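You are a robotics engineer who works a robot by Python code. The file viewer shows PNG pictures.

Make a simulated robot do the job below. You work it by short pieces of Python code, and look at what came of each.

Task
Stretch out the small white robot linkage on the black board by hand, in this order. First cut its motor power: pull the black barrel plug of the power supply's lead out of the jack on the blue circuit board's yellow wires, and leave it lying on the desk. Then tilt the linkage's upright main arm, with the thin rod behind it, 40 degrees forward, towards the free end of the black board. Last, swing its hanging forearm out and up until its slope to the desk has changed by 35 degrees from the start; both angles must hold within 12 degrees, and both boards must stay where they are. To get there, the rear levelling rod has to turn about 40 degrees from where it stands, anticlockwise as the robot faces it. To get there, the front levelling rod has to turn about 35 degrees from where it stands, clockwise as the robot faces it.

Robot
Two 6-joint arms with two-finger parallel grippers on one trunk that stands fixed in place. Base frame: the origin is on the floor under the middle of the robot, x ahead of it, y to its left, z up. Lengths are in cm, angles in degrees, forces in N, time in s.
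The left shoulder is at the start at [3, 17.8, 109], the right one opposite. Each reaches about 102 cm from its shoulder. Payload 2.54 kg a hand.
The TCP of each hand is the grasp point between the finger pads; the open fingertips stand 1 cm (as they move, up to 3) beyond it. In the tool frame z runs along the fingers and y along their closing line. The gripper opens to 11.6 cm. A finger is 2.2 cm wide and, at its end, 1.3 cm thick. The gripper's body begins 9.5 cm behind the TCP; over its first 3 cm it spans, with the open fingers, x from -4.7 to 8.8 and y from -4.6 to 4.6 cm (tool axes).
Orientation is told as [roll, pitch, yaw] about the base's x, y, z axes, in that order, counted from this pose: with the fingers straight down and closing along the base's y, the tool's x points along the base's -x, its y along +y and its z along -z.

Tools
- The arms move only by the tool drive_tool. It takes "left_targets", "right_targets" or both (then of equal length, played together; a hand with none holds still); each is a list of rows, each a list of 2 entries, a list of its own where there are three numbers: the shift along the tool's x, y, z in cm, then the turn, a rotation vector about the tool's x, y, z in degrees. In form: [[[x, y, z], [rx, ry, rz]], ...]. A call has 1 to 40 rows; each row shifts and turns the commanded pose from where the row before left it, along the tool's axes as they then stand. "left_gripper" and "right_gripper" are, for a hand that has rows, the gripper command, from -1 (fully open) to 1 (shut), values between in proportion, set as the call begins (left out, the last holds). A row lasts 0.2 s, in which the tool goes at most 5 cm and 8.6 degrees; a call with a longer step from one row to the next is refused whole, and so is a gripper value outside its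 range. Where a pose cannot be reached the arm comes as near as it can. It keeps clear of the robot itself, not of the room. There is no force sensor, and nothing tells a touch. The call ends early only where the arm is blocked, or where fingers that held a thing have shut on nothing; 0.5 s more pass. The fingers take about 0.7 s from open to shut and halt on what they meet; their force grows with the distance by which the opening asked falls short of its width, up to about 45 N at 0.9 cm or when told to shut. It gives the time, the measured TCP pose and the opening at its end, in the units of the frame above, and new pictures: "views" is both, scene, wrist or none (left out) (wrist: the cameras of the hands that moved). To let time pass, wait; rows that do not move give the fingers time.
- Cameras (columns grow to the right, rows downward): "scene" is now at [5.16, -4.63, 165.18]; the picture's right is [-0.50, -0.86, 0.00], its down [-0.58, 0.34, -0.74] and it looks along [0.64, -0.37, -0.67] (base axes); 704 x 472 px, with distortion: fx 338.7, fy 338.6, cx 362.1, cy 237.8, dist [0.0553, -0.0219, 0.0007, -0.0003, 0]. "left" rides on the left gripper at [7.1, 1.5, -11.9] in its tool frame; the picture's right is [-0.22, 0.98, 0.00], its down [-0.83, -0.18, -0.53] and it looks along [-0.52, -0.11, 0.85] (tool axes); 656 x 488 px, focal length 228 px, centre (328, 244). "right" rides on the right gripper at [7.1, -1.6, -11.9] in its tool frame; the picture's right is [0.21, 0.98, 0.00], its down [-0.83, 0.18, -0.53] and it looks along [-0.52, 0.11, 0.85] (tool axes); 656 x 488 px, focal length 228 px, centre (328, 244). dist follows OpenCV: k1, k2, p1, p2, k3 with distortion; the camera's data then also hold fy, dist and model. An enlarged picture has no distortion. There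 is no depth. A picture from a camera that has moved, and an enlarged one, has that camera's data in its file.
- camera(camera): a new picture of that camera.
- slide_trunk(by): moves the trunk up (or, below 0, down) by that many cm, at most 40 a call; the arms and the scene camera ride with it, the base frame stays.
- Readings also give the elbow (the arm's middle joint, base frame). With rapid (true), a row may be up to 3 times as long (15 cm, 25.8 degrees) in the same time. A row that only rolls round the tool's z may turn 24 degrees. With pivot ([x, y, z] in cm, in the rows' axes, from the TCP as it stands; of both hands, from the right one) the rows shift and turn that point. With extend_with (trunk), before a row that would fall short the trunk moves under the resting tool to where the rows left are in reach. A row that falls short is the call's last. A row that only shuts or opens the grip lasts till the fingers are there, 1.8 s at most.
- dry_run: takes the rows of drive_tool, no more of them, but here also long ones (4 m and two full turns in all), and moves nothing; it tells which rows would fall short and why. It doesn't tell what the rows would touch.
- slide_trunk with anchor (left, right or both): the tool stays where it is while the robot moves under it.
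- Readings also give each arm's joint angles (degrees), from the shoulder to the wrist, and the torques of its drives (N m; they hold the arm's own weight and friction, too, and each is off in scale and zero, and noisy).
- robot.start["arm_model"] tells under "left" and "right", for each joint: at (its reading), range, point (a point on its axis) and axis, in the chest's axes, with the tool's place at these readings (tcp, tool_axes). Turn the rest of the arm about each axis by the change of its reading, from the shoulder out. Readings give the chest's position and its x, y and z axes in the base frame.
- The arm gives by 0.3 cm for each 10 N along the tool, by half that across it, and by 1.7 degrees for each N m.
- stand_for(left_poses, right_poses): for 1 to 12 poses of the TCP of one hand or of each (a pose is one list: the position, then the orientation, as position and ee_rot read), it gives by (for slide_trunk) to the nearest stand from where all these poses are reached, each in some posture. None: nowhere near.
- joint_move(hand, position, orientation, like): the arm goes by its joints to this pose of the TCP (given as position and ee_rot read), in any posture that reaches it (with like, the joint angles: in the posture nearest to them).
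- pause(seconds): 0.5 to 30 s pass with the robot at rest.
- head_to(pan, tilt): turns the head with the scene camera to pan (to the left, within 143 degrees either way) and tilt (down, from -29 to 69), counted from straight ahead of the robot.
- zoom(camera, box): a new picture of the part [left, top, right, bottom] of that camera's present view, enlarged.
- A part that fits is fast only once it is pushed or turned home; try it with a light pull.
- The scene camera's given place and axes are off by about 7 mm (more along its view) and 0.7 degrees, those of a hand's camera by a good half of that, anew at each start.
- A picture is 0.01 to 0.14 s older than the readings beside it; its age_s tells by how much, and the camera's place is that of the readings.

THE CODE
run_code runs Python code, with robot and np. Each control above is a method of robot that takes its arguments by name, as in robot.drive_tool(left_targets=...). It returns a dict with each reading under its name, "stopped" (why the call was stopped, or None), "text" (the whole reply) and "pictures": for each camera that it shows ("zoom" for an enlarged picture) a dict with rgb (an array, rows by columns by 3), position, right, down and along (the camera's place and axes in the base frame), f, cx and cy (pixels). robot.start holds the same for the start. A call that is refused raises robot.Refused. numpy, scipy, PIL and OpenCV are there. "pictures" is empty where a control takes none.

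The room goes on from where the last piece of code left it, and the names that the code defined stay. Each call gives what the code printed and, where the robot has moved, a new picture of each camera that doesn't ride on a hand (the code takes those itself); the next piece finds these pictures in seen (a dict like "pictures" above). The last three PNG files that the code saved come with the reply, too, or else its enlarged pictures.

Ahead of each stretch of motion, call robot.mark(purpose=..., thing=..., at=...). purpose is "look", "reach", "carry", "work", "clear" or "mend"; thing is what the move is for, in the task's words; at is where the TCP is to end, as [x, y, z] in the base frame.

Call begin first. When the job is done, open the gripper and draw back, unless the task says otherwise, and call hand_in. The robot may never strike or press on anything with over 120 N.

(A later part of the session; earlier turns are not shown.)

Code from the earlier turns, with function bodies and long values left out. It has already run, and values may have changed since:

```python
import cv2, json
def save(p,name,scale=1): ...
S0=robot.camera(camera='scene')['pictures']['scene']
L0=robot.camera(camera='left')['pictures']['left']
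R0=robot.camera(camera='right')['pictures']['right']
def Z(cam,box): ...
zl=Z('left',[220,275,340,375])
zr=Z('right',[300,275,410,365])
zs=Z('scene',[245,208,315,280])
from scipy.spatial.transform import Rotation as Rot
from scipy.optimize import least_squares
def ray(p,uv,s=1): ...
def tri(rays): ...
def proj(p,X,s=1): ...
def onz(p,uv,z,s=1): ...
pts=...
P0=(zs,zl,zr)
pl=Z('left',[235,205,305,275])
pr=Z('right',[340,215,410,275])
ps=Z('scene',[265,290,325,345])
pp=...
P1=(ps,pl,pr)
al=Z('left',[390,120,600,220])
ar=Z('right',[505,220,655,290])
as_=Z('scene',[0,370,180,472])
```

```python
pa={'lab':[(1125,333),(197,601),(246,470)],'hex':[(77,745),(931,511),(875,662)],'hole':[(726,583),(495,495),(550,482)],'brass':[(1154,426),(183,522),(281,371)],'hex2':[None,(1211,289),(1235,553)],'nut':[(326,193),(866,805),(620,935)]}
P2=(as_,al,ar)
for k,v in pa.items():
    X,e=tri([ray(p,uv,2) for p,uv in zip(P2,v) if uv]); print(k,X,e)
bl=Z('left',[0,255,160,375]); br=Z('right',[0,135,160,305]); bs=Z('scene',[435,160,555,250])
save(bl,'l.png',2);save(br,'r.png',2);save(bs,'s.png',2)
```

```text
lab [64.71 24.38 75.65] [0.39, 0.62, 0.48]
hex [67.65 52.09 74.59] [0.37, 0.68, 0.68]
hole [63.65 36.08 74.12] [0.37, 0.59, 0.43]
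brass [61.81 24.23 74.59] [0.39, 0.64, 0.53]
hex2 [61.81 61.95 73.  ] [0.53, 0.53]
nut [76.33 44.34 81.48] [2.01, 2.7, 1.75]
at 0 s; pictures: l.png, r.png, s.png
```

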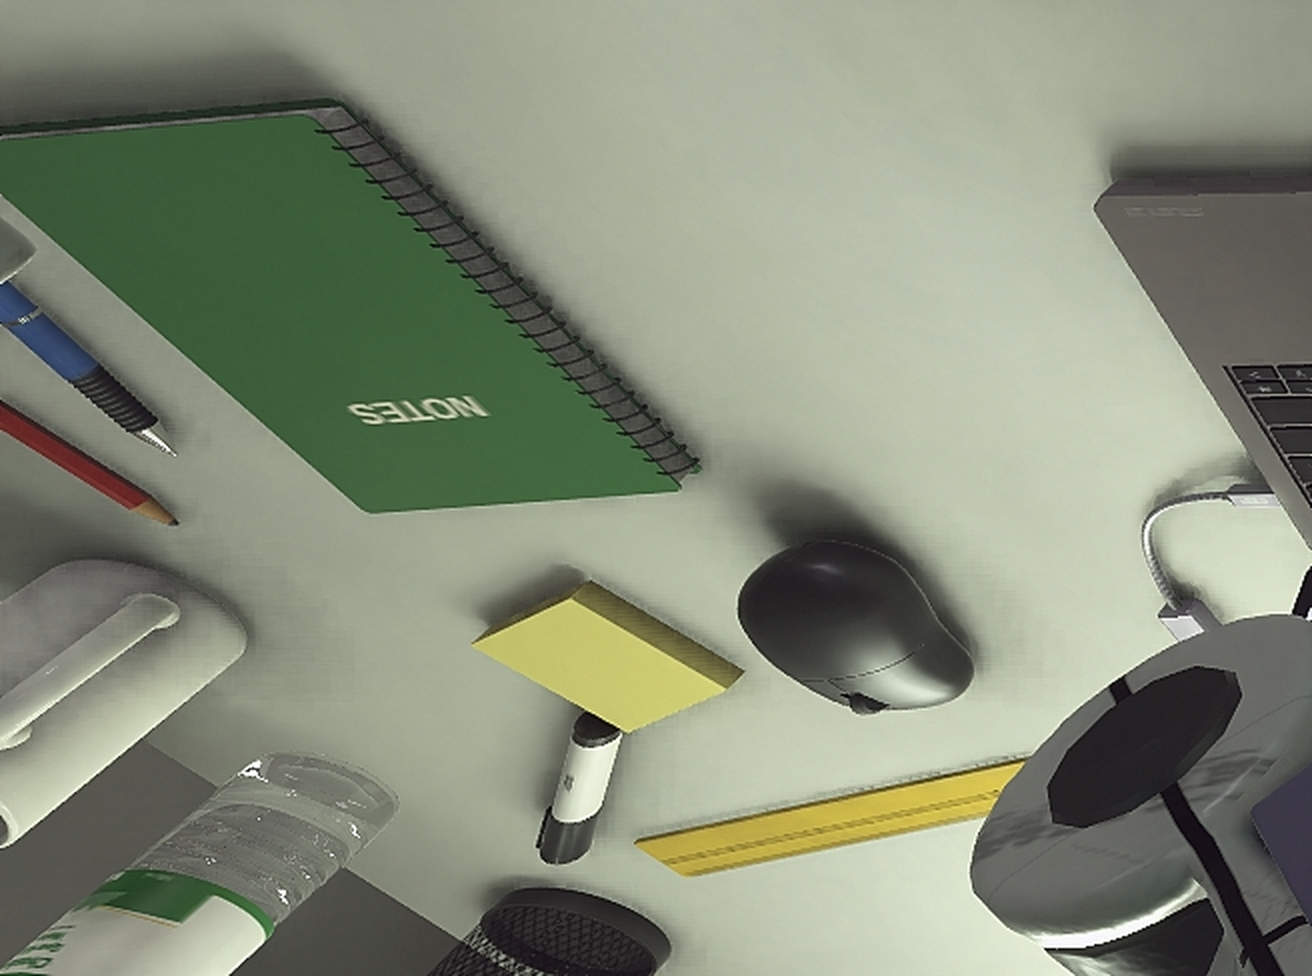

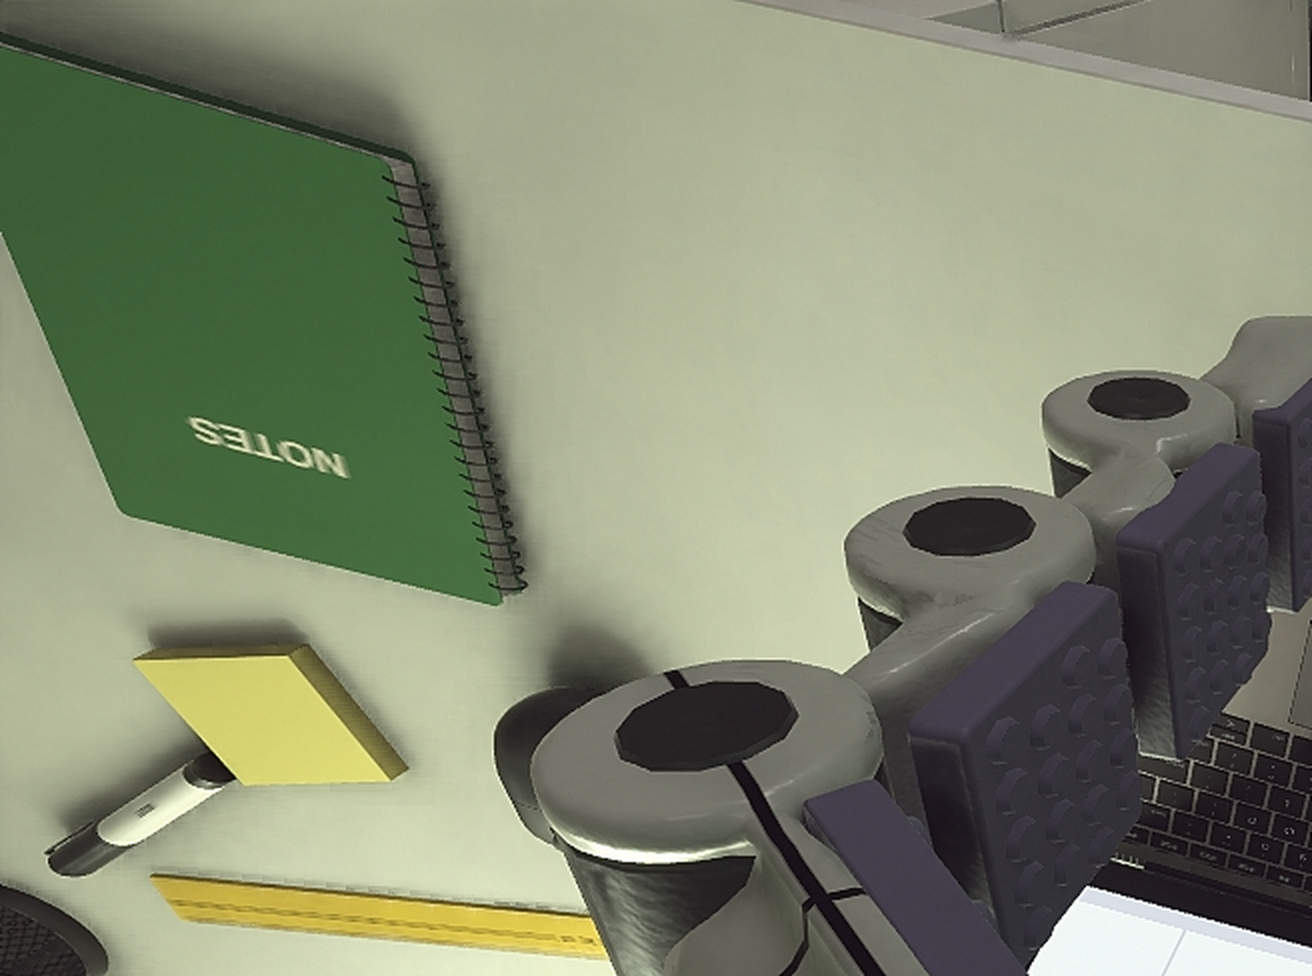

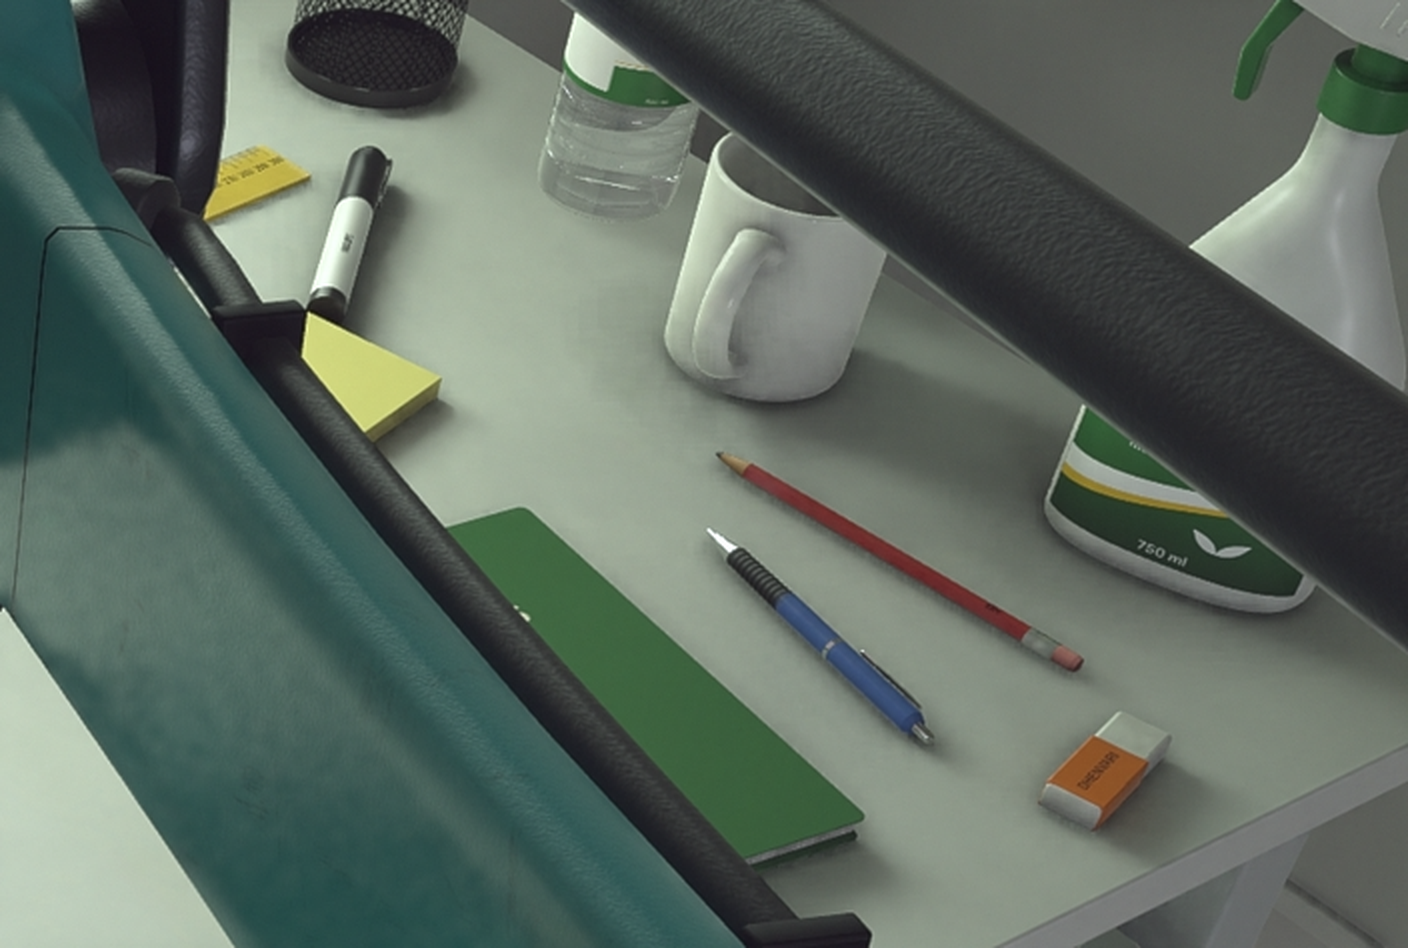

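```python
pb={'post1':[(441,378),(472,643),(133,659)],'post2':[(308,313),(627,732),(246,786)],'post3':[None,(727,687),(390,780)],'post4':[None,(571,597),(287,655)],
'nb':[(524,507),(365,513),(121,514)],'nb2':[None,(682,489),(500,605)],'rul1':[(311,176),(635,841),(150,877)],'rul2':[(266,145),(684,877),(185,921)],
'pencil':[(716,454),(179,524),None],'pen':[(707,529),(177,456),None],'mk':[(348,242),(569,782),(146,810)]}
P3=(bs,bl,br)
OBS=[]  # (name,cam,pic,uv,scale)
def add(d,P,cams=('scene','left','right'),s=2):
    for k,v in d.items():
        for c,p,uv in zip(cams,P,v):
            if uv: OBS.append((k,c,{a:b for a,b in p.items() if a!='rgb'},uv,s))
pa.pop('nut',None)
add(pts,P0);add(pp,P1);add(pa,P2);add(pb,P3)
CAL={c:np.zeros(6) for c in ('scene','left','right')}
def cor(p,c,cal=None):
    x=(cal or CAL)[c]
    M=np.array([p['right'],p['down'],p['along']]).T
    M2=M@Rot.from_rotvec(np.radians(x[3:])).as_matrix()
    q=dict(p); q['position']=p['position']+M@x[:3]; q['right'],q['down'],q['along']=M2.T
    return q
def bundle(extra=None,verbose=True):
    global CAL,PTS
    names=sorted({o[0] for o in OBS if sum(1 for q in OBS if q[0]==o[0])>1})
    obs=[o for o in OBS if o[0] in names]
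    X0=[tri([ray(cor(o[2],o[1]),o[3],o[4]) for o in obs if o[0]==n])[0] for n in names]
    cams=['scene','left','right']
    def unpack(x): return {c:x[6*i:6*i+6] for i,c in enumerate(cams)},{n:x[18+3*i:21+3*i] for i,n in enumerate(names)}
    def res(x):
        cal,X=unpack(x); r=[]; cache={}
        for n,c,p,uv,s in obs:
            key=(c,p['f'],p['cx'],p['cy'],tuple(p['position']))
            if key not in cache: cache[key]=cor(p,c,cal)
            r+=list((proj(cache[key],X[n],s)-uv)/2.0)
        r+=list(cal['scene']/[.4,.4,.6,.4,.4,.4])+list(cal['left']/.25)+list(cal['right']/.25)
        if extra: r+=list(extra(cal,X))
        return np.array(r)
    x0=np.concatenate([CAL[c] for c in cams]+X0)
    sol=least_squares(res,x0,loss='soft_l1')
    CAL,PTS=unpack(sol.x)
    r=res(sol.x)[:2*len(obs)].reshape(-1,2)*2
    cov=np.linalg.inv(sol.jac.T@sol.jac); sd=np.sqrt(np.diag(cov))
    if verbose:
        print(CAL,'rms',np.sqrt((r**2).mean()))
        for i,n in enumerate(names): print(n,PTS[n],sd[18+3*i:21+3*i],[round(float(np.linalg.norm(r[j])),1) for j,o in enumerate(obs) if o[0]==n])
bundle()
```

```text
{'scene': array([ 0.43, -0.16,  0.18,  0.03, -0.81, -0.28]), 'left': array([ 0.07, -0.32,  0.19,  0.11, -0.05,  0.08]), 'right': array([ 0.02,  0.27, -0.16, -0.09, -0.1 ,  0.3 ])} rms 1.291658564139896
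A [ 90.19 -26.96  95.7 ] [0.45 0.28 0.41] [2.2, 0.9, 1.5]
B [ 90.23 -19.93  96.21] [0.45 0.27 0.41] [5.7, 0.7, 1.3]
C [ 89.44 -24.09  83.47] [0.47 0.29 0.48] [1.8, 2.0, 3.7]
D [ 90.89 -13.72  86.1 ] [0.47 0.28 0.46] [0.9, 1.6, 1.9]
E [ 90.58 -23.26  93.72] [0.46 0.28 0.42] [0.9, 1.2, 0.7]
W [ 91.6  -17.09  83.71] [0.47 0.29 0.48] [1.2, 2.3, 1.2]
Wf [ 91.59 -13.24  84.89] [0.47 0.29 0.47] [1.2, 0.5, 1.4]
Wm [ 91.62 -15.55  84.48] [0.47 0.29 0.48] [1.6, 1.4, 0.9]
bFL [103.26  -5.96  75.02] [0.56 0.33 0.55] [0.4, 1.6, 1.3]
bFR [102.89 -29.21  74.9 ] [0.59 0.34 0.58] [0.8, 0.7]
brass [62.02 24.72 74.41] [0.38 0.39 0.53] [0.7, 0.8, 0.9]
cap [ 75.51 -22.67  76.46] [0.4  0.27 0.5 ] [0.7, 0.5, 0.3]
f1 [ 92.08 -18.22  90.58] [0.47 0.28 0.44] [1.9, 6.1, 1.5]
green [ 73.46 -21.83  75.63] [0.39 0.27 0.5 ] [0.6, 0.4, 0.4]
hex [68.22 53.39 73.79] [0.45 0.58 0.57] [0.8, 1.4, 0.3]
hex2 [61.85 61.14 73.75] [0.46 0.67 0.6 ] [0.7, 0.6]
hole [63.97 36.83 73.66] [0.41 0.47 0.55] [0.6, 2.3, 5.4]
jrear [ 69.71 -17.15  73.95] [0.38 0.27 0.51] [0.6, 0.9, 1.2]
lab [64.98 24.93 75.41] [0.39 0.39 0.52] [0.3, 1.1, 0.5]
m1 [ 91.45 -22.18  89.06] [0.47 0.28 0.45] [1.6, 0.4, 0.9]
m2 [ 91.35 -21.27  85.21] [0.48 0.29 0.47] [3.3, 3.5, 0.5]
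m3 [ 90.99 -20.97  83.96] [0.47 0.29 0.48] [0.7, 0.7, 1.0]
mk [ 103.36 -114.     74.64] [0.76 0.98 0.72] [1.1, 0.7, 0.4]
nb [  84.74 -107.19   74.4 ] [0.62 0.89 0.69] [0.7, 0.4, 0.3]
nb2 [ 86.69 -92.8   74.14] [0.59 0.75 0.66] [0.3, 0.3]
pen [  80.44 -113.52   73.68] [0.61 0.95 0.71] [0.1, 0.1]
pencil [  84.28 -118.03   73.43] [0.64 1.   0.73] [0.0, 0.0]
pfront [ 68.58 -15.42  73.93] [0.37 0.27 0.51] [1.2, 0.7, 1.8]
post1 [  93.81 -111.09   73.96] [0.69 0.94 0.71] [1.2, 0.5, 1.0]
post2 [ 101.09 -109.24   73.97] [0.74 0.97 0.74] [10.5, 1.7, 3.3]
post3 [  99.38 -102.05   73.89] [0.7  0.86 0.7 ] [0.8, 0.9]
post4 [  92.   -103.86   73.94] [0.66 0.88 0.7 ] [0.0, 0.0]
red [ 73.85 -21.62  75.61] [0.39 0.27 0.5 ] [0.6, 0.4, 0.3]
rul1 [ 110.28 -118.22   73.14] [0.83 1.04 0.76] [0.7, 2.1, 1.3]
rul2 [ 113.44 -117.93   73.23] [0.87 1.08 0.77] [2.6, 0.7, 2.9]
s1 [ 86.58 -19.01  82.3 ] [0.45 0.28 0.48] [0.5, 0.5, 0.3]
s2 [ 86.58 -22.51  82.21] [0.45 0.28 0.48] [0.5, 0.5, 0.1]
s3 [ 86.67 -19.    80.78] [0.45 0.28 0.49] [0.9, 0.7, 0.4]
so1 [ 70.36 -17.57  73.9 ] [0.38 0.27 0.51] [1.9, 0.9, 0.8]
so2 [ 69.98 -17.84  73.82] [0.38 0.27 0.51] [0.9, 0.7, 0.4]
tail [ 66.77 -12.66  73.9 ] [0.37 0.26 0.51] [2.9, 0.8, 1.1]
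yb [ 72.6  -23.93  74.51] [0.39 0.28 0.51] [1.8, 0.7, 0.9]
at 0 s; pictures: none, as the robot has not moved
```

```python
from scipy.spatial.transform import Slerp
RB=np.diag([-1.,1,-1])
def Rof(e): return Rot.from_euler('xyz',e,degrees=True).as_matrix()@RB
def Eof(R): return Rot.from_matrix(R@RB.T).as_euler('xyz',degrees=True)
ST=robot.start
def pose(h,st=None):
    st=st or ST
    return np.array(st[h+'_position'],float),Rof(st[h+'_ee_rot'])
def torows(start,poses):
    p,R=start; rows=[]
    for q,Q in poses:
        rows.append([[float(a) for a in R.T@(q-p)],[float(a) for a in np.degrees(Rot.from_matrix(R.T@Q).as_rotvec())]]); p,R=q,Q
    return rows
def ease(n,k=0.25):
    t=(np.arange(n)+.5)/n; v=np.minimum(1,np.minimum(t,1-t)/k); return np.cumsum(v)/v.sum()
def line(a,b,n,k=0.25):
    sl=Slerp([0,1],Rot.from_matrix([a[1],b[1]]))
    return [(a[0]+(b[0]-a[0])*t,sl(min(t,1)).as_matrix()) for t in ease(n,k)]
def mx(rows): return max(np.linalg.norm(r[0]) for r in rows),max(np.linalg.norm(r[1]) for r in rows)
def grip(w): return float(1-2*w/11.6)
def frame(x,z):
    z=np.array(z,float);z/=np.linalg.norm(z);x=np.array(x,float);x=x-z*(x@z);x/=np.linalg.norm(x);return np.array([x,np.cross(z,x),z]).T
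UP=np.array([0,0,1.])
u=PTS['tail']-PTS['jrear'];u[2]=0;u/=np.linalg.norm(u)
J=PTS['jrear']+0.8*u; DESK=73.25
a,b=np.radians(15),np.radians(28)
RR=frame(-u,u*np.sin(a)-UP*np.cos(a)); RL=frame(u,-u*np.sin(b)-UP*np.cos(b))
tipR=J-0.45*u; tipR[2]=DESK+0.1+1.1*np.sin(a)
tipL=J+2.5*u; tipL[2]=DESK+0.1+1.1*np.sin(b)
gR=(tipR-2.6*RR[:,2],RR); gL=(tipL-2.6*RL[:,2],RL)
hR=(gR[0]-6*RR[:,2],RR); hL=(gL[0]-6*RL[:,2],RL)
print(u,J,gR[0],Eof(RR),gL[0],Eof(RL))
pR=line(pose('right'),hR,20); pL=line(pose('left'),hL,20)
rR=torows(pose('right'),pR+line(hR,gR,5)); rL=torows(pose('left'),pL+line(hL,gL,5))
print(mx(rR),mx(rL))
print(robot.dry_run(left_targets=rL,right_targets=rR)['text'])
```

```text
[-0.55  0.84  0.  ] [ 69.27 -16.48  73.95] [ 69.89 -17.42  76.15] [  0.   -15.   123.26] [ 67.23 -13.37  76.16] [  0.   -28.   -56.74]
(np.float64(2.7775175367721165), np.float64(8.25357036625901)) (np.float64(2.8640342064898205), np.float64(4.192177268825684))
every row is in reach
at 0 s; pictures: scene
```

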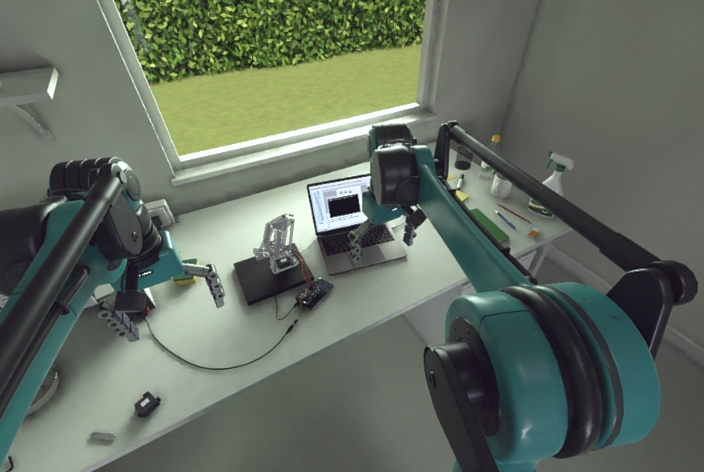

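```python
print('screen TL',tri([ray(cor(S0,'scene'),(615,368),2),ray(cor(L0,'left'),(463,779),2)]))
print('hinge L',tri([ray(cor(S0,'scene'),(633,472),2),ray(cor(L0,'left'),(486,647),2),ray(cor(R0,'right'),(568,620),2)]))
robot.mark(purpose='reach',thing='jack on the yellow wires (right hand) and black barrel plug (left hand)',at=[float(v) for v in gR[0]])
ST=robot.drive_tool(left_targets=torows(pose('left'),pL),right_targets=torows(pose('right'),pR),left_gripper=grip(2.6),right_gripper=grip(2.6),views='both')
print(ST['text']); print(hR[0],hL[0])
save(ST['pictures']['left'],'l.png',2);save(ST['pictures']['right'],'r.png',2)
```

```text
screen TL (array([112.68, -41.02,  92.51]), [0.21, 0.21])
hinge L (array([102.61, -38.61,  74.56]), [0.25, 0.19, 0.31])
time: 5.4
left_position: [65.84, -11.02, 81.56]
left_ee_rot: [-0.1, -28.1, -56.9]
left_opening: 2.59
left_joint angles: [-18.8, 55.1, 0.0, 141.7, 18.3, 68.1, -41.8]
left_joint torques: [-0.39, -27.68, -0.34, -11.13, 0.39, -0.67, 0.02]
left_elbow: [30.54, 8.49, 128.94]
right_position: [70.85, -18.74, 82.38]
right_ee_rot: [0.0, -15.0, 123.0]
right_opening: 2.59
right_joint angles: [4.9, 67.6, 0.0, 119.6, 12.0, 98.8, -126.9]
right_joint torques: [-0.11, -30.57, -0.01, -10.93, 0.25, 0.12, -0.12]
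right_elbow: [35.83, -20.52, 122.77]
left joints allow a turn about the tool's z of: [130.0, -210.0]
right joints allow a turn about the tool's z of: [300.0, -40.0]
trunk travel left (down, up): [-13.8, 40.2]
chest position: [0.43, -0.03, 108.92]
chest axes: [[1.0, 0.0, -0.0042], [0.0, 1.0, 0.0009], [0.0042, -0.0009, 1.0]]
head pan, tilt: [-30.2, 42.0]
[ 70.74 -18.72  81.94] [ 65.69 -11.01  81.46]
at 5 s; pictures: scene, l.png, r.png
```

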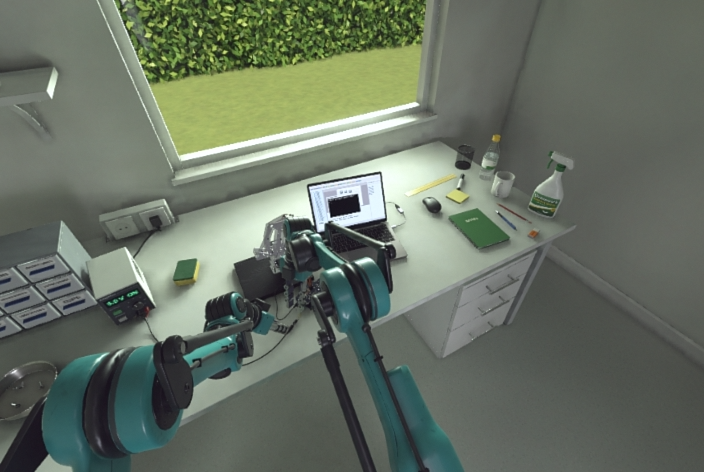

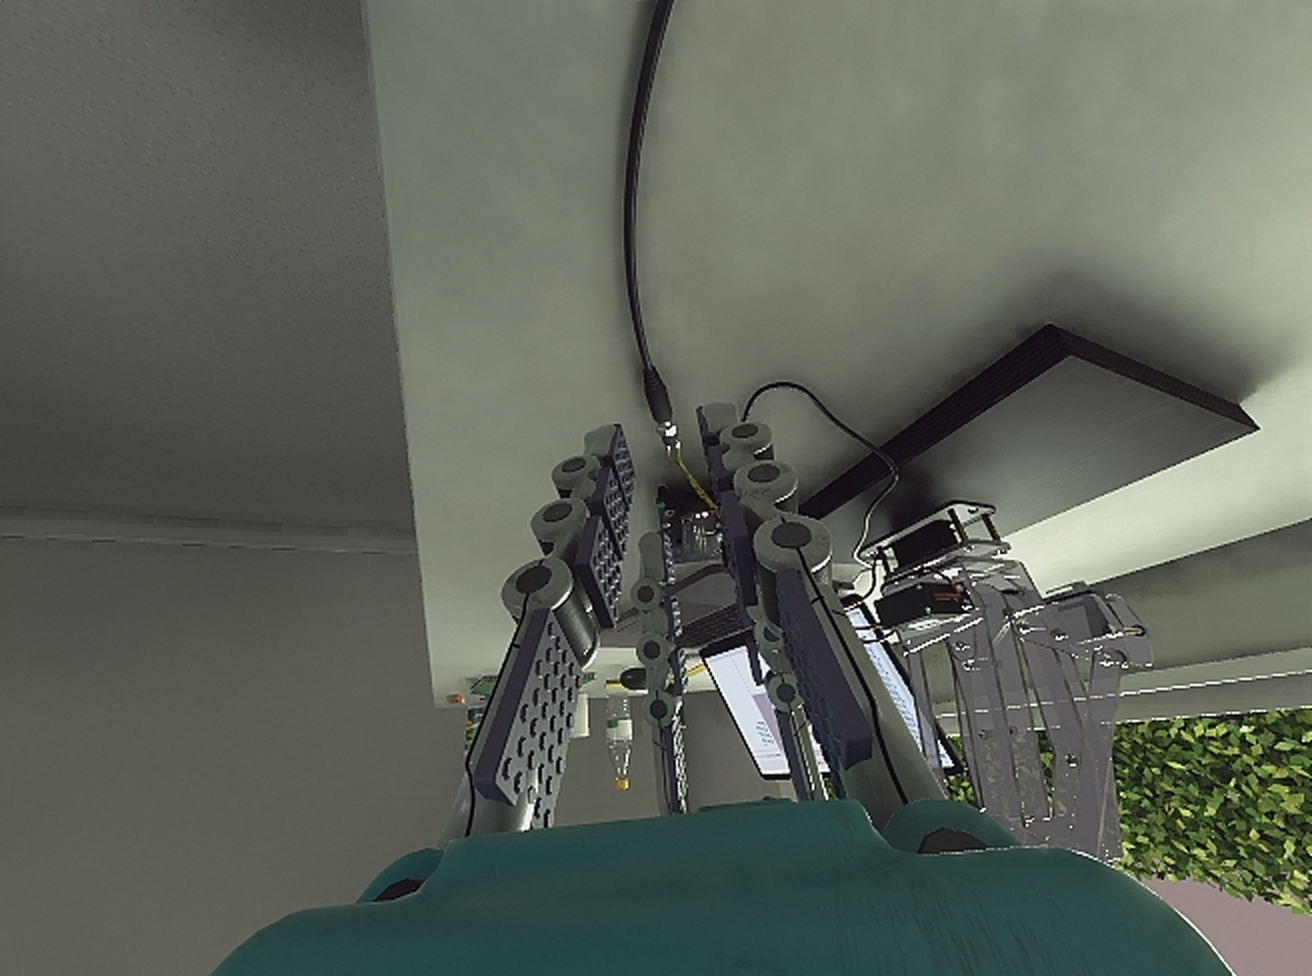

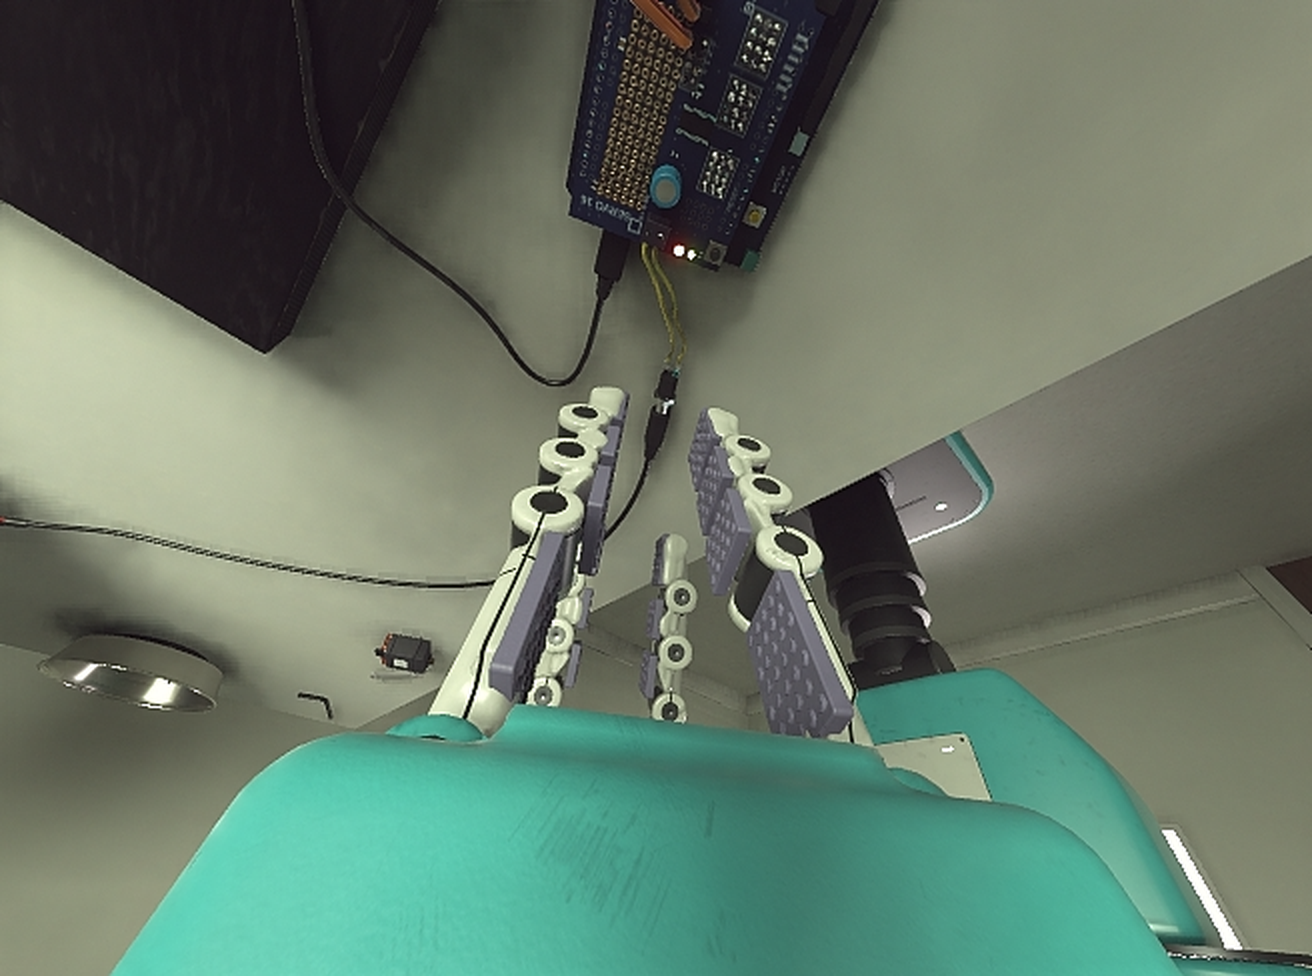

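```python
c=robot.camera(camera='left'); print(c['text']); L1=c['pictures']['left']; R1=robot.camera(camera='right')['pictures']['right']; S1=robot.camera(camera='scene')['pictures']['scene']
cl=Z('left',[270,175,400,290]); cr=Z('right',[260,180,400,300]); cs=Z('scene',[255,290,325,345])
save(cl,'l.png',2);save(cr,'r.png',2);save(cs,'s.png',2)
```

```text
taken
at 5 s; pictures: l.png, r.png, s.png
```

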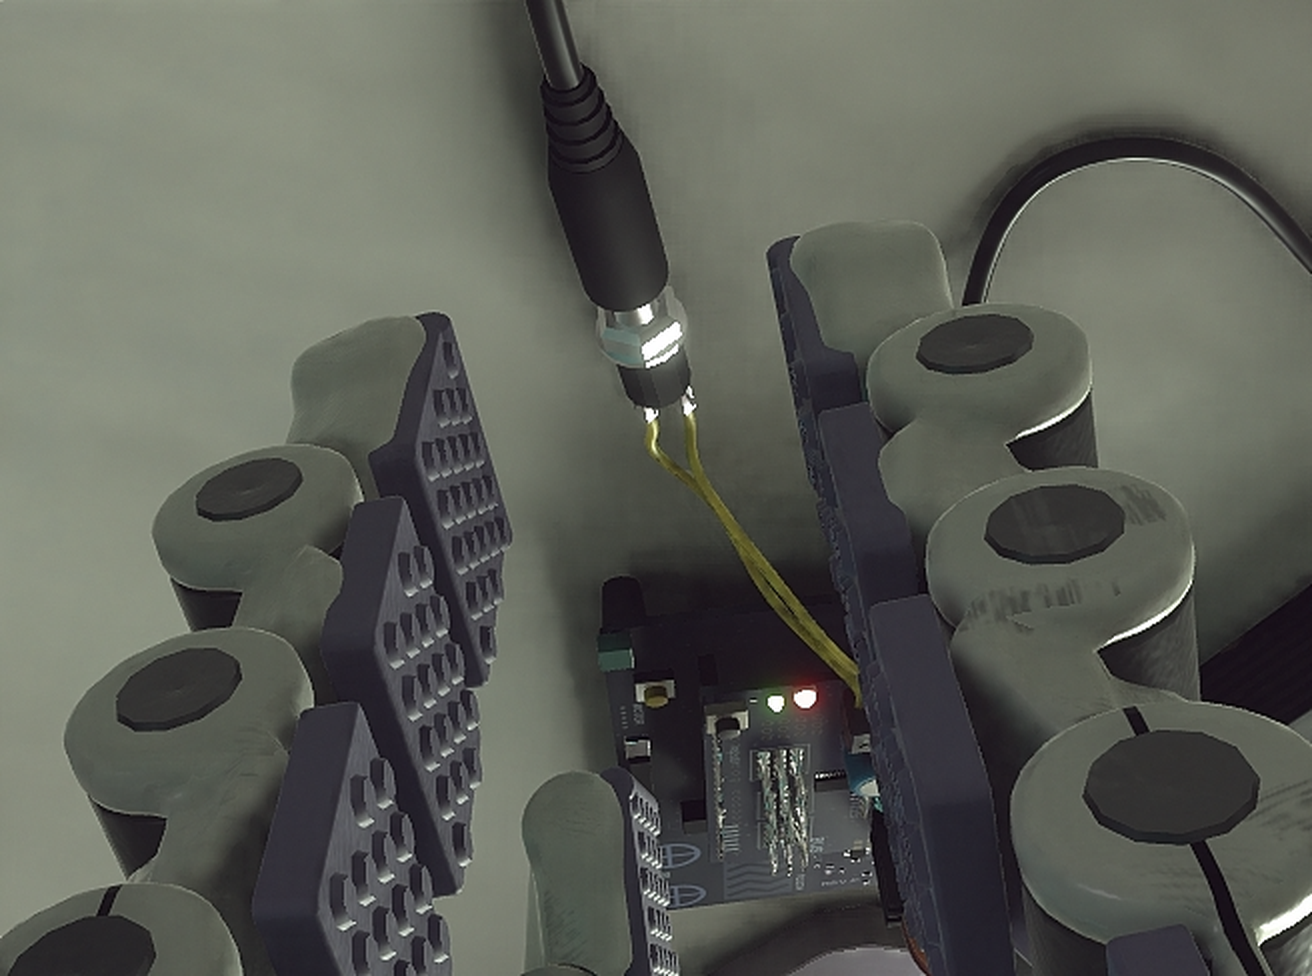

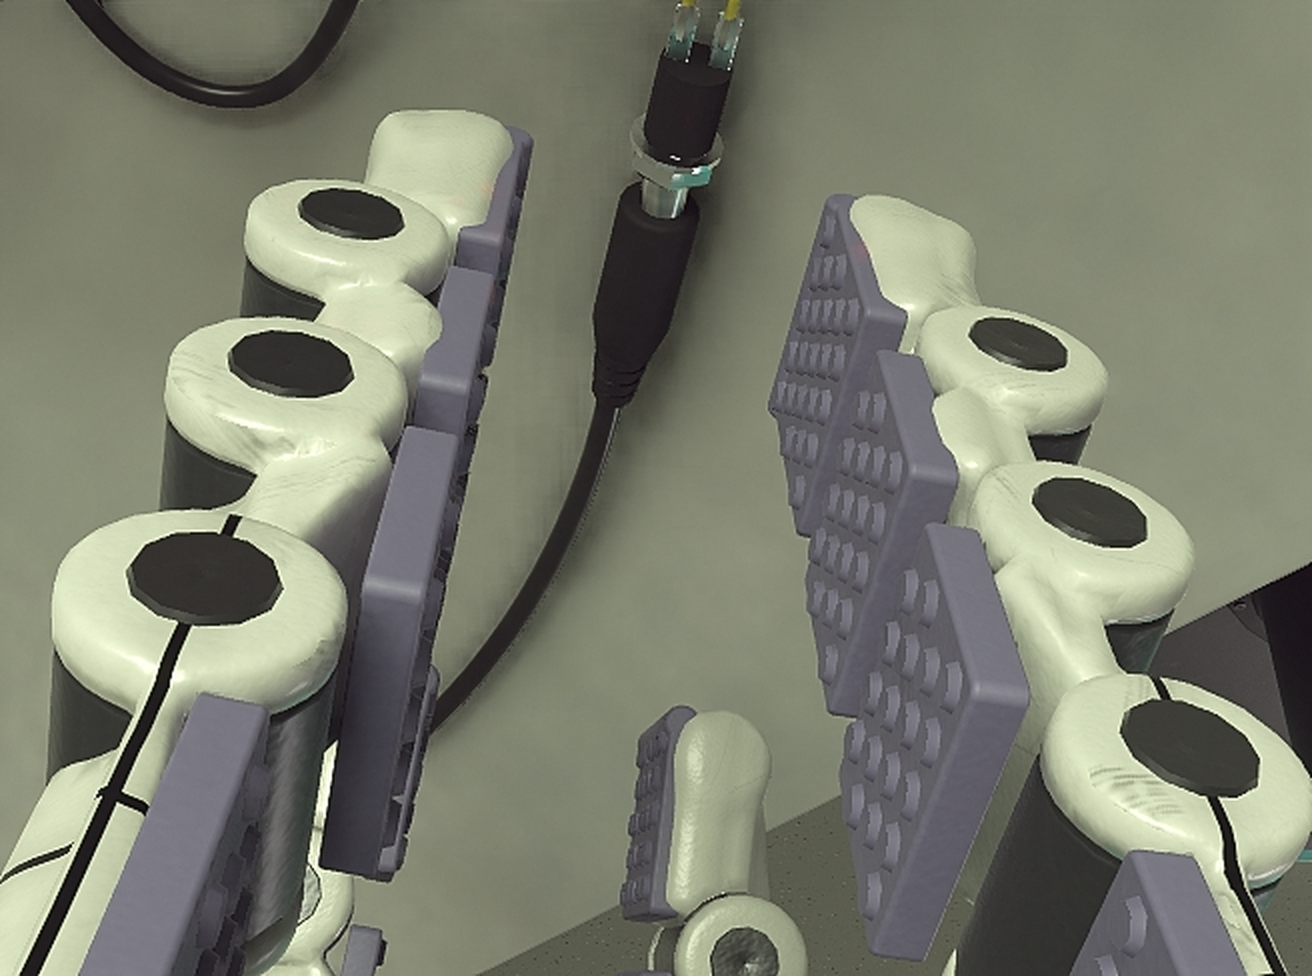

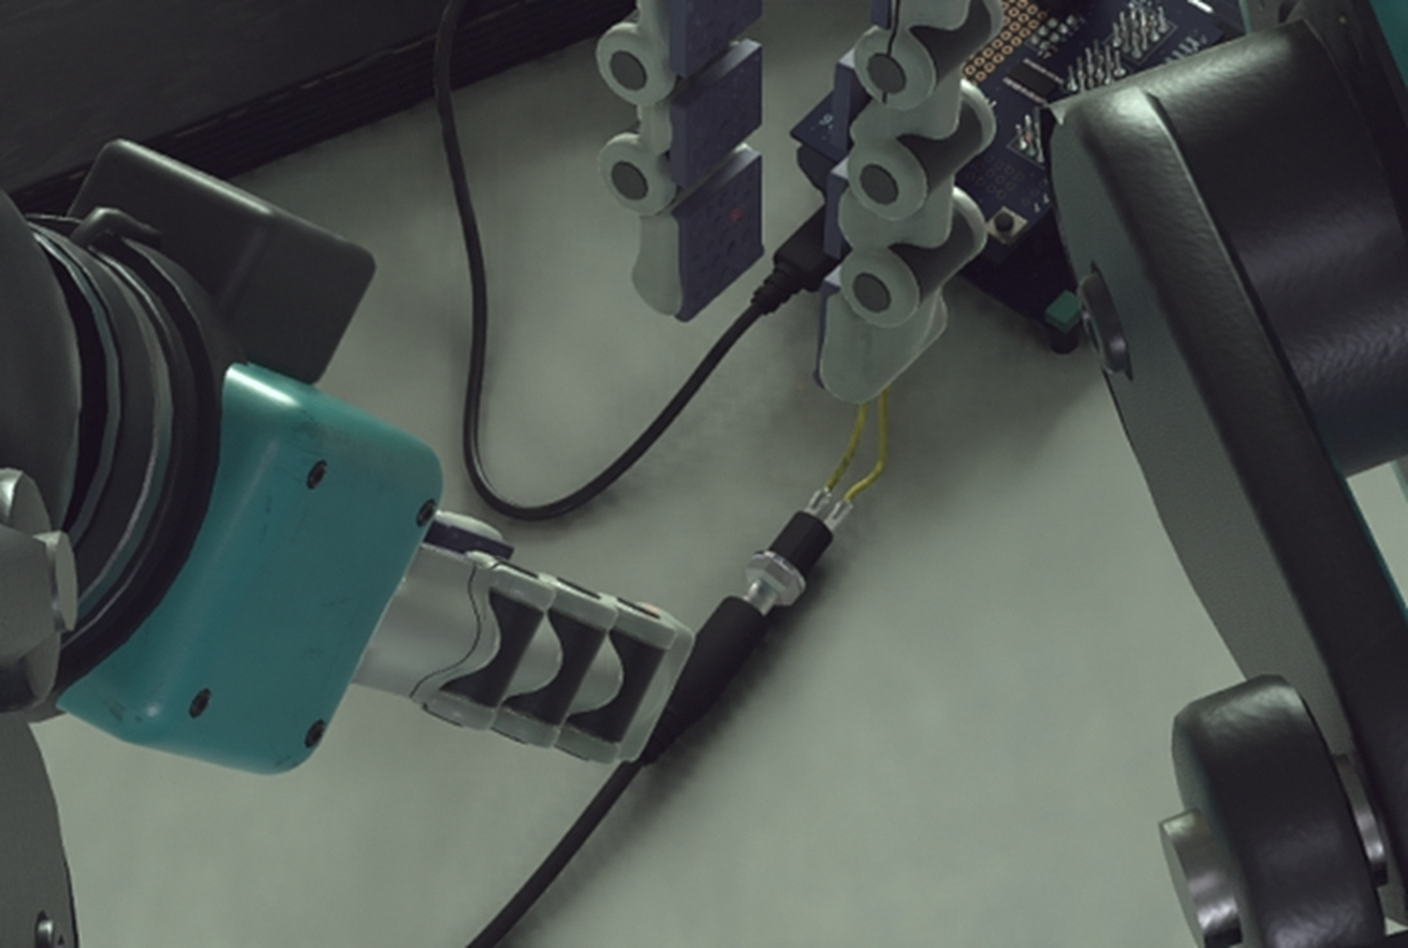

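```python
dl=Z('left',[410,240,600,400]); dr=Z('right',[270,75,410,195])
save(dl,'l2.png',2);save(dr,'r2.png',2)
```

```text
at 5 s; pictures: l2.png, r2.png
```

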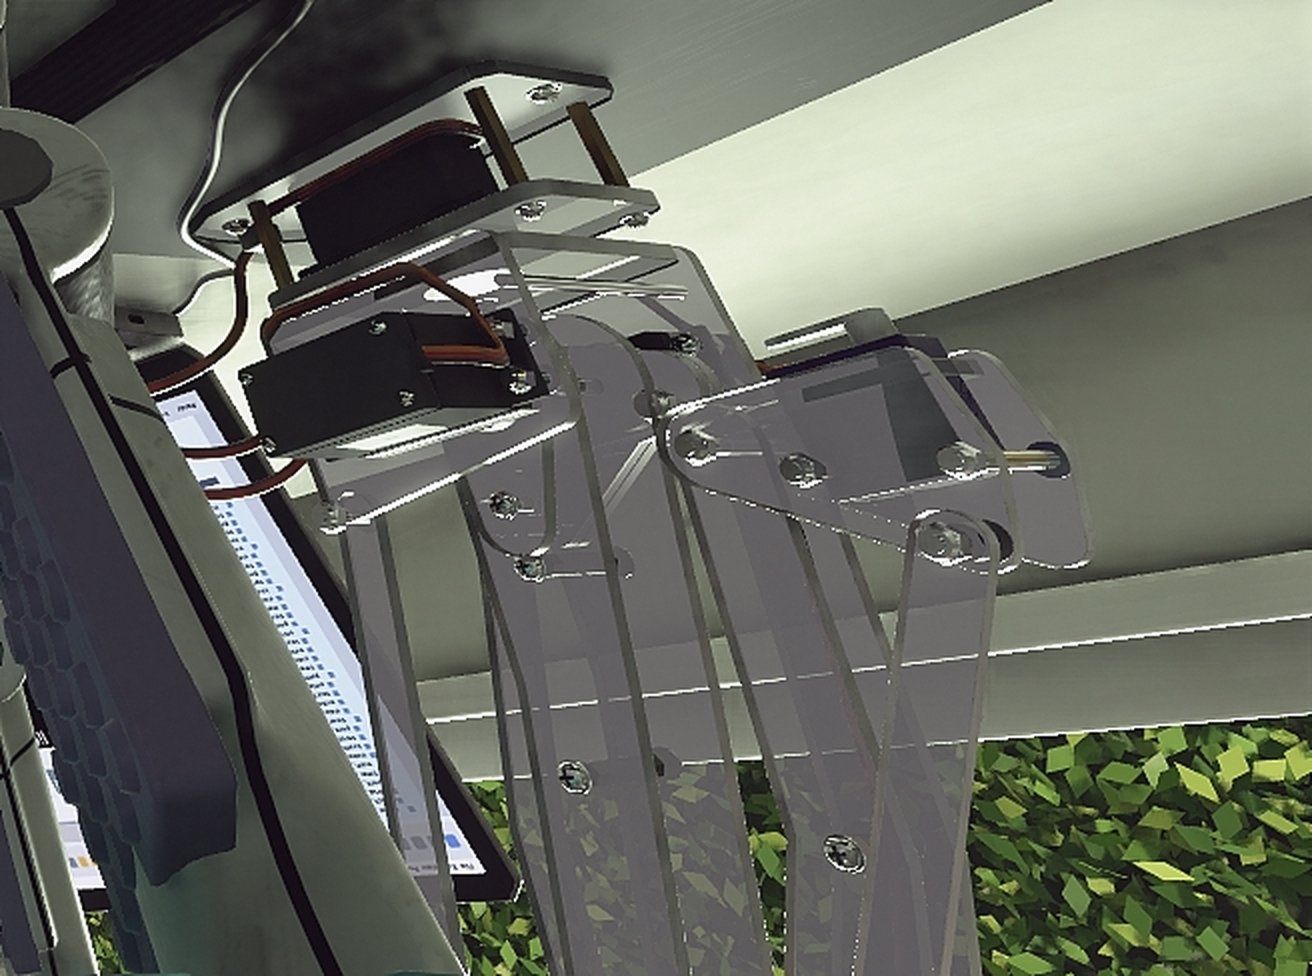

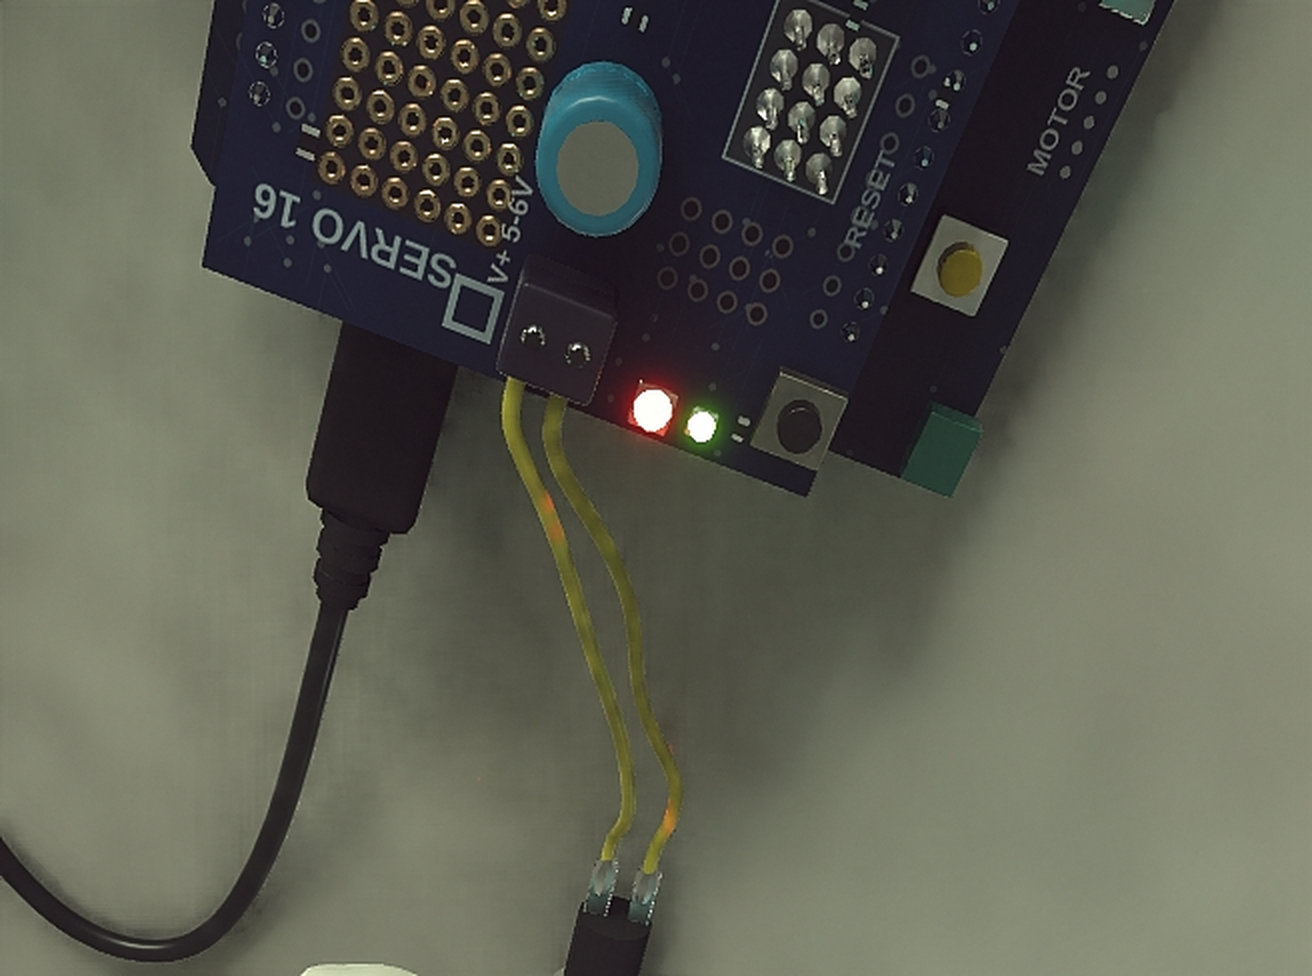

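```python
add({'red':[(805,697),(653,409)],'green':[(776,703),(701,426)],'yb':[(656,699),(958,273)],'cap':[None,(598,168)],'so1':[(690,415),(607,860)],'so2':[(651,421),(650,871)],'jrear':[None,(613,918)]},(cl,dr),('left','right'))
add({'tail':[(567,80),(613,396),(640,755)],'pfront':[(629,282),(662,206),(746,611)],'so1':[None,(687,5),(825,491)],'so2':[None,(732,13),(847,501)],'jrear':[None,(697,63),None]},(cl,cr,cs),('left','right','scene'))
add({'C':[(330,516)],'D':[(936,541)],'W':[(692,446)],'Wm':[(797,469)],'Wf':[(957,460)],'m1':[(573,777)],'m2':[(529,568)],'m3':[(502,505)],'f1':[(842,853)],'s1':[(406,398)],'s2':[(268,443)],'s3':[(378,326)]},(dl,),('left',))
add({'bFL':[(1259,428),None],'bNL':[(1071,356),(267,353)]},(L1,R1),('left','right'))
add({'bNL':[(1157,102)],'bNLb':[(1141,58)]},(zr,),('right',))
add({'bNLb':[(1050,324),(291,333)]},(L1,R1),('left','right'))
add({'Rn_in':[(632,771),(768,410),(818,385)],'Rf_out':[None,(531,133),(764,252)],'Ln_in':[(513,540),(672,709),None]},(cl,cr,cs),('left','right','scene'))
OBS=[o for o in OBS if not(o[0]=='post2' and o[1]=='scene')]
bundle()
for n,h in (('Rn_in','right'),('Rf_out','right'),('Ln_in','left')):
    p,R=pose(h); print(n,R.T@(PTS[n]-p))
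```

```text
{'scene': array([ 0.35, -0.37,  0.64,  0.08, -0.65, -0.34]), 'left': array([-0.46, -0.19,  0.21,  0.01, -0.11,  0.06]), 'right': array([-0.09,  0.44, -0.35, -0.04, -0.22,  0.28])} rms 1.1726695737826254
A [ 89.8  -27.25  96.19] [0.12 0.11 0.14] [2.3, 1.3, 1.8]
B [ 89.85 -20.29  96.68] [0.1  0.11 0.14] [5.5, 0.3, 1.6]
C [ 89.12 -24.42  84.06] [0.1  0.11 0.14] [2.3, 3.2, 2.6, 1.5]
D [ 90.46 -14.19  86.66] [0.09 0.12 0.14] [1.7, 3.3, 1.4, 2.9]
E [ 90.19 -23.59  94.22] [0.11 0.11 0.14] [1.3, 1.6, 0.9]
Ln_in [ 65.85 -13.78  79.64] [0.05 0.06 0.15] [0.5, 0.6]
Rf_out [ 72.12 -18.25  79.22] [0.05 0.07 0.15] [0.1, 0.2]
Rn_in [ 68.67 -17.87  79.75] [0.05 0.06 0.15] [3.9, 0.6, 7.0]
W [ 91.21 -17.51  84.27] [0.09 0.12 0.14] [1.7, 2.8, 0.6, 1.1]
Wf [ 91.19 -13.68  85.48] [0.09 0.12 0.14] [1.0, 0.4, 2.0, 0.6]
Wm [ 91.2  -15.99  85.07] [0.09 0.12 0.14] [2.7, 1.2, 0.4, 0.9]
bFL [102.83  -6.49  75.6 ] [0.15 0.16 0.18] [0.7, 1.0, 1.1, 2.1]
bFR [102.35 -29.54  75.61] [0.25 0.15 0.25] [0.7, 0.7]
bNL [82.98 -6.14 75.79] [0.09 0.11 0.16] [1.3, 1.0, 0.2]
bNLb [83.03 -6.05 73.93] [0.09 0.11 0.16] [0.3, 0.6, 0.5]
brass [61.93 23.92 75.  ] [0.14 0.1  0.2 ] [0.9, 0.3, 1.0]
cap [ 75.28 -23.04  77.1 ] [0.05 0.07 0.15] [0.5, 0.6, 0.9, 0.4]
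f1 [ 91.69 -18.6   91.11] [0.08 0.11 0.14] [2.2, 5.5, 2.0, 0.5]
green [ 73.24 -22.19  76.28] [0.05 0.07 0.15] [0.9, 0.5, 0.4, 0.7, 0.5]
hex [68.09 52.3  74.33] [0.21 0.18 0.21] [1.1, 1.7, 0.2]
hex2 [61.78 60.01 74.26] [0.23 0.26 0.28] [0.9, 0.8]
hole [63.87 35.91 74.24] [0.17 0.13 0.21] [0.5, 2.8, 5.0]
jrear [ 69.57 -17.55  74.56] [0.05 0.06 0.15] [1.2, 1.3, 2.2, 2.4, 0.6]
lab [64.86 24.13 75.98] [0.14 0.11 0.19] [0.7, 1.4, 0.4]
m1 [ 91.06 -22.53  89.61] [0.08 0.11 0.14] [1.4, 0.6, 1.1, 0.5]
m2 [ 91.02 -21.62  85.76] [0.09 0.12 0.14] [2.2, 4.4, 0.9, 0.9]
m3 [ 90.63 -21.35  84.52] [0.09 0.11 0.14] [0.7, 0.9, 0.9, 0.3]
mk [ 103.04 -113.89   75.29] [0.37 0.52 0.31] [0.9, 0.5, 0.6]
nb [  84.55 -107.13   75.02] [0.28 0.43 0.31] [0.8, 0.4, 0.4]
nb2 [ 86.45 -92.74  74.8 ] [0.26 0.37 0.3 ] [0.3, 0.3]
pen [  80.28 -113.45   74.29] [0.29 0.49 0.32] [0.2, 0.2]
pencil [  84.1  -117.95   74.05] [0.31 0.52 0.33] [0.1, 0.1]
pfront [ 68.43 -15.84  74.55] [0.05 0.06 0.15] [1.4, 1.5, 1.9, 0.9, 0.8, 1.8]
post1 [  93.55 -111.01   74.6 ] [0.32 0.48 0.32] [0.9, 0.3, 0.8]
post2 [ 100.7  -108.83   74.84] [0.37 0.52 0.33] [0.5, 0.6]
post3 [  99.04 -101.92   74.58] [0.34 0.46 0.31] [0.8, 0.8]
post4 [  91.73 -103.75   74.6 ] [0.31 0.46 0.32] [0.0, 0.0]
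red [ 73.61 -21.99  76.27] [0.05 0.07 0.15] [0.8, 0.7, 0.9, 1.2, 0.4]
rul1 [ 109.91 -118.09   73.8 ] [0.41 0.57 0.33] [0.3, 1.6, 1.4]
rul2 [ 113.02 -117.74   73.94] [0.47 0.68 0.37] [3.4, 0.5, 3.1]
s1 [ 86.3  -19.39  82.84] [0.08 0.1  0.14] [0.1, 1.6, 0.4, 0.7]
s2 [ 86.24 -22.87  82.81] [0.08 0.1  0.14] [0.4, 0.6, 0.3, 0.2]
s3 [ 86.35 -19.4   81.36] [0.08 0.1  0.14] [1.0, 0.4, 0.7, 0.2]
so1 [ 70.17 -17.99  74.57] [0.05 0.06 0.15] [2.2, 1.3, 1.0, 2.5, 0.8, 1.1, 1.8]
so2 [ 69.75 -18.26  74.56] [0.05 0.06 0.15] [1.0, 3.1, 0.7, 1.9, 1.7, 2.4, 0.5]
tail [ 66.62 -13.12  74.51] [0.05 0.06 0.15] [1.6, 1.2, 2.7, 1.4, 0.2, 2.3]
yb [ 72.36 -24.27  75.23] [0.05 0.06 0.15] [1.2, 1.1, 2.3, 1.1, 0.7]
Rn_in [-1.17  1.36  3.04]
Rf_out [ 1.09 -1.33  2.98]
Ln_in [-1.14 -1.49  2.79]
at 5 s; pictures: none, as the robot has not moved
```

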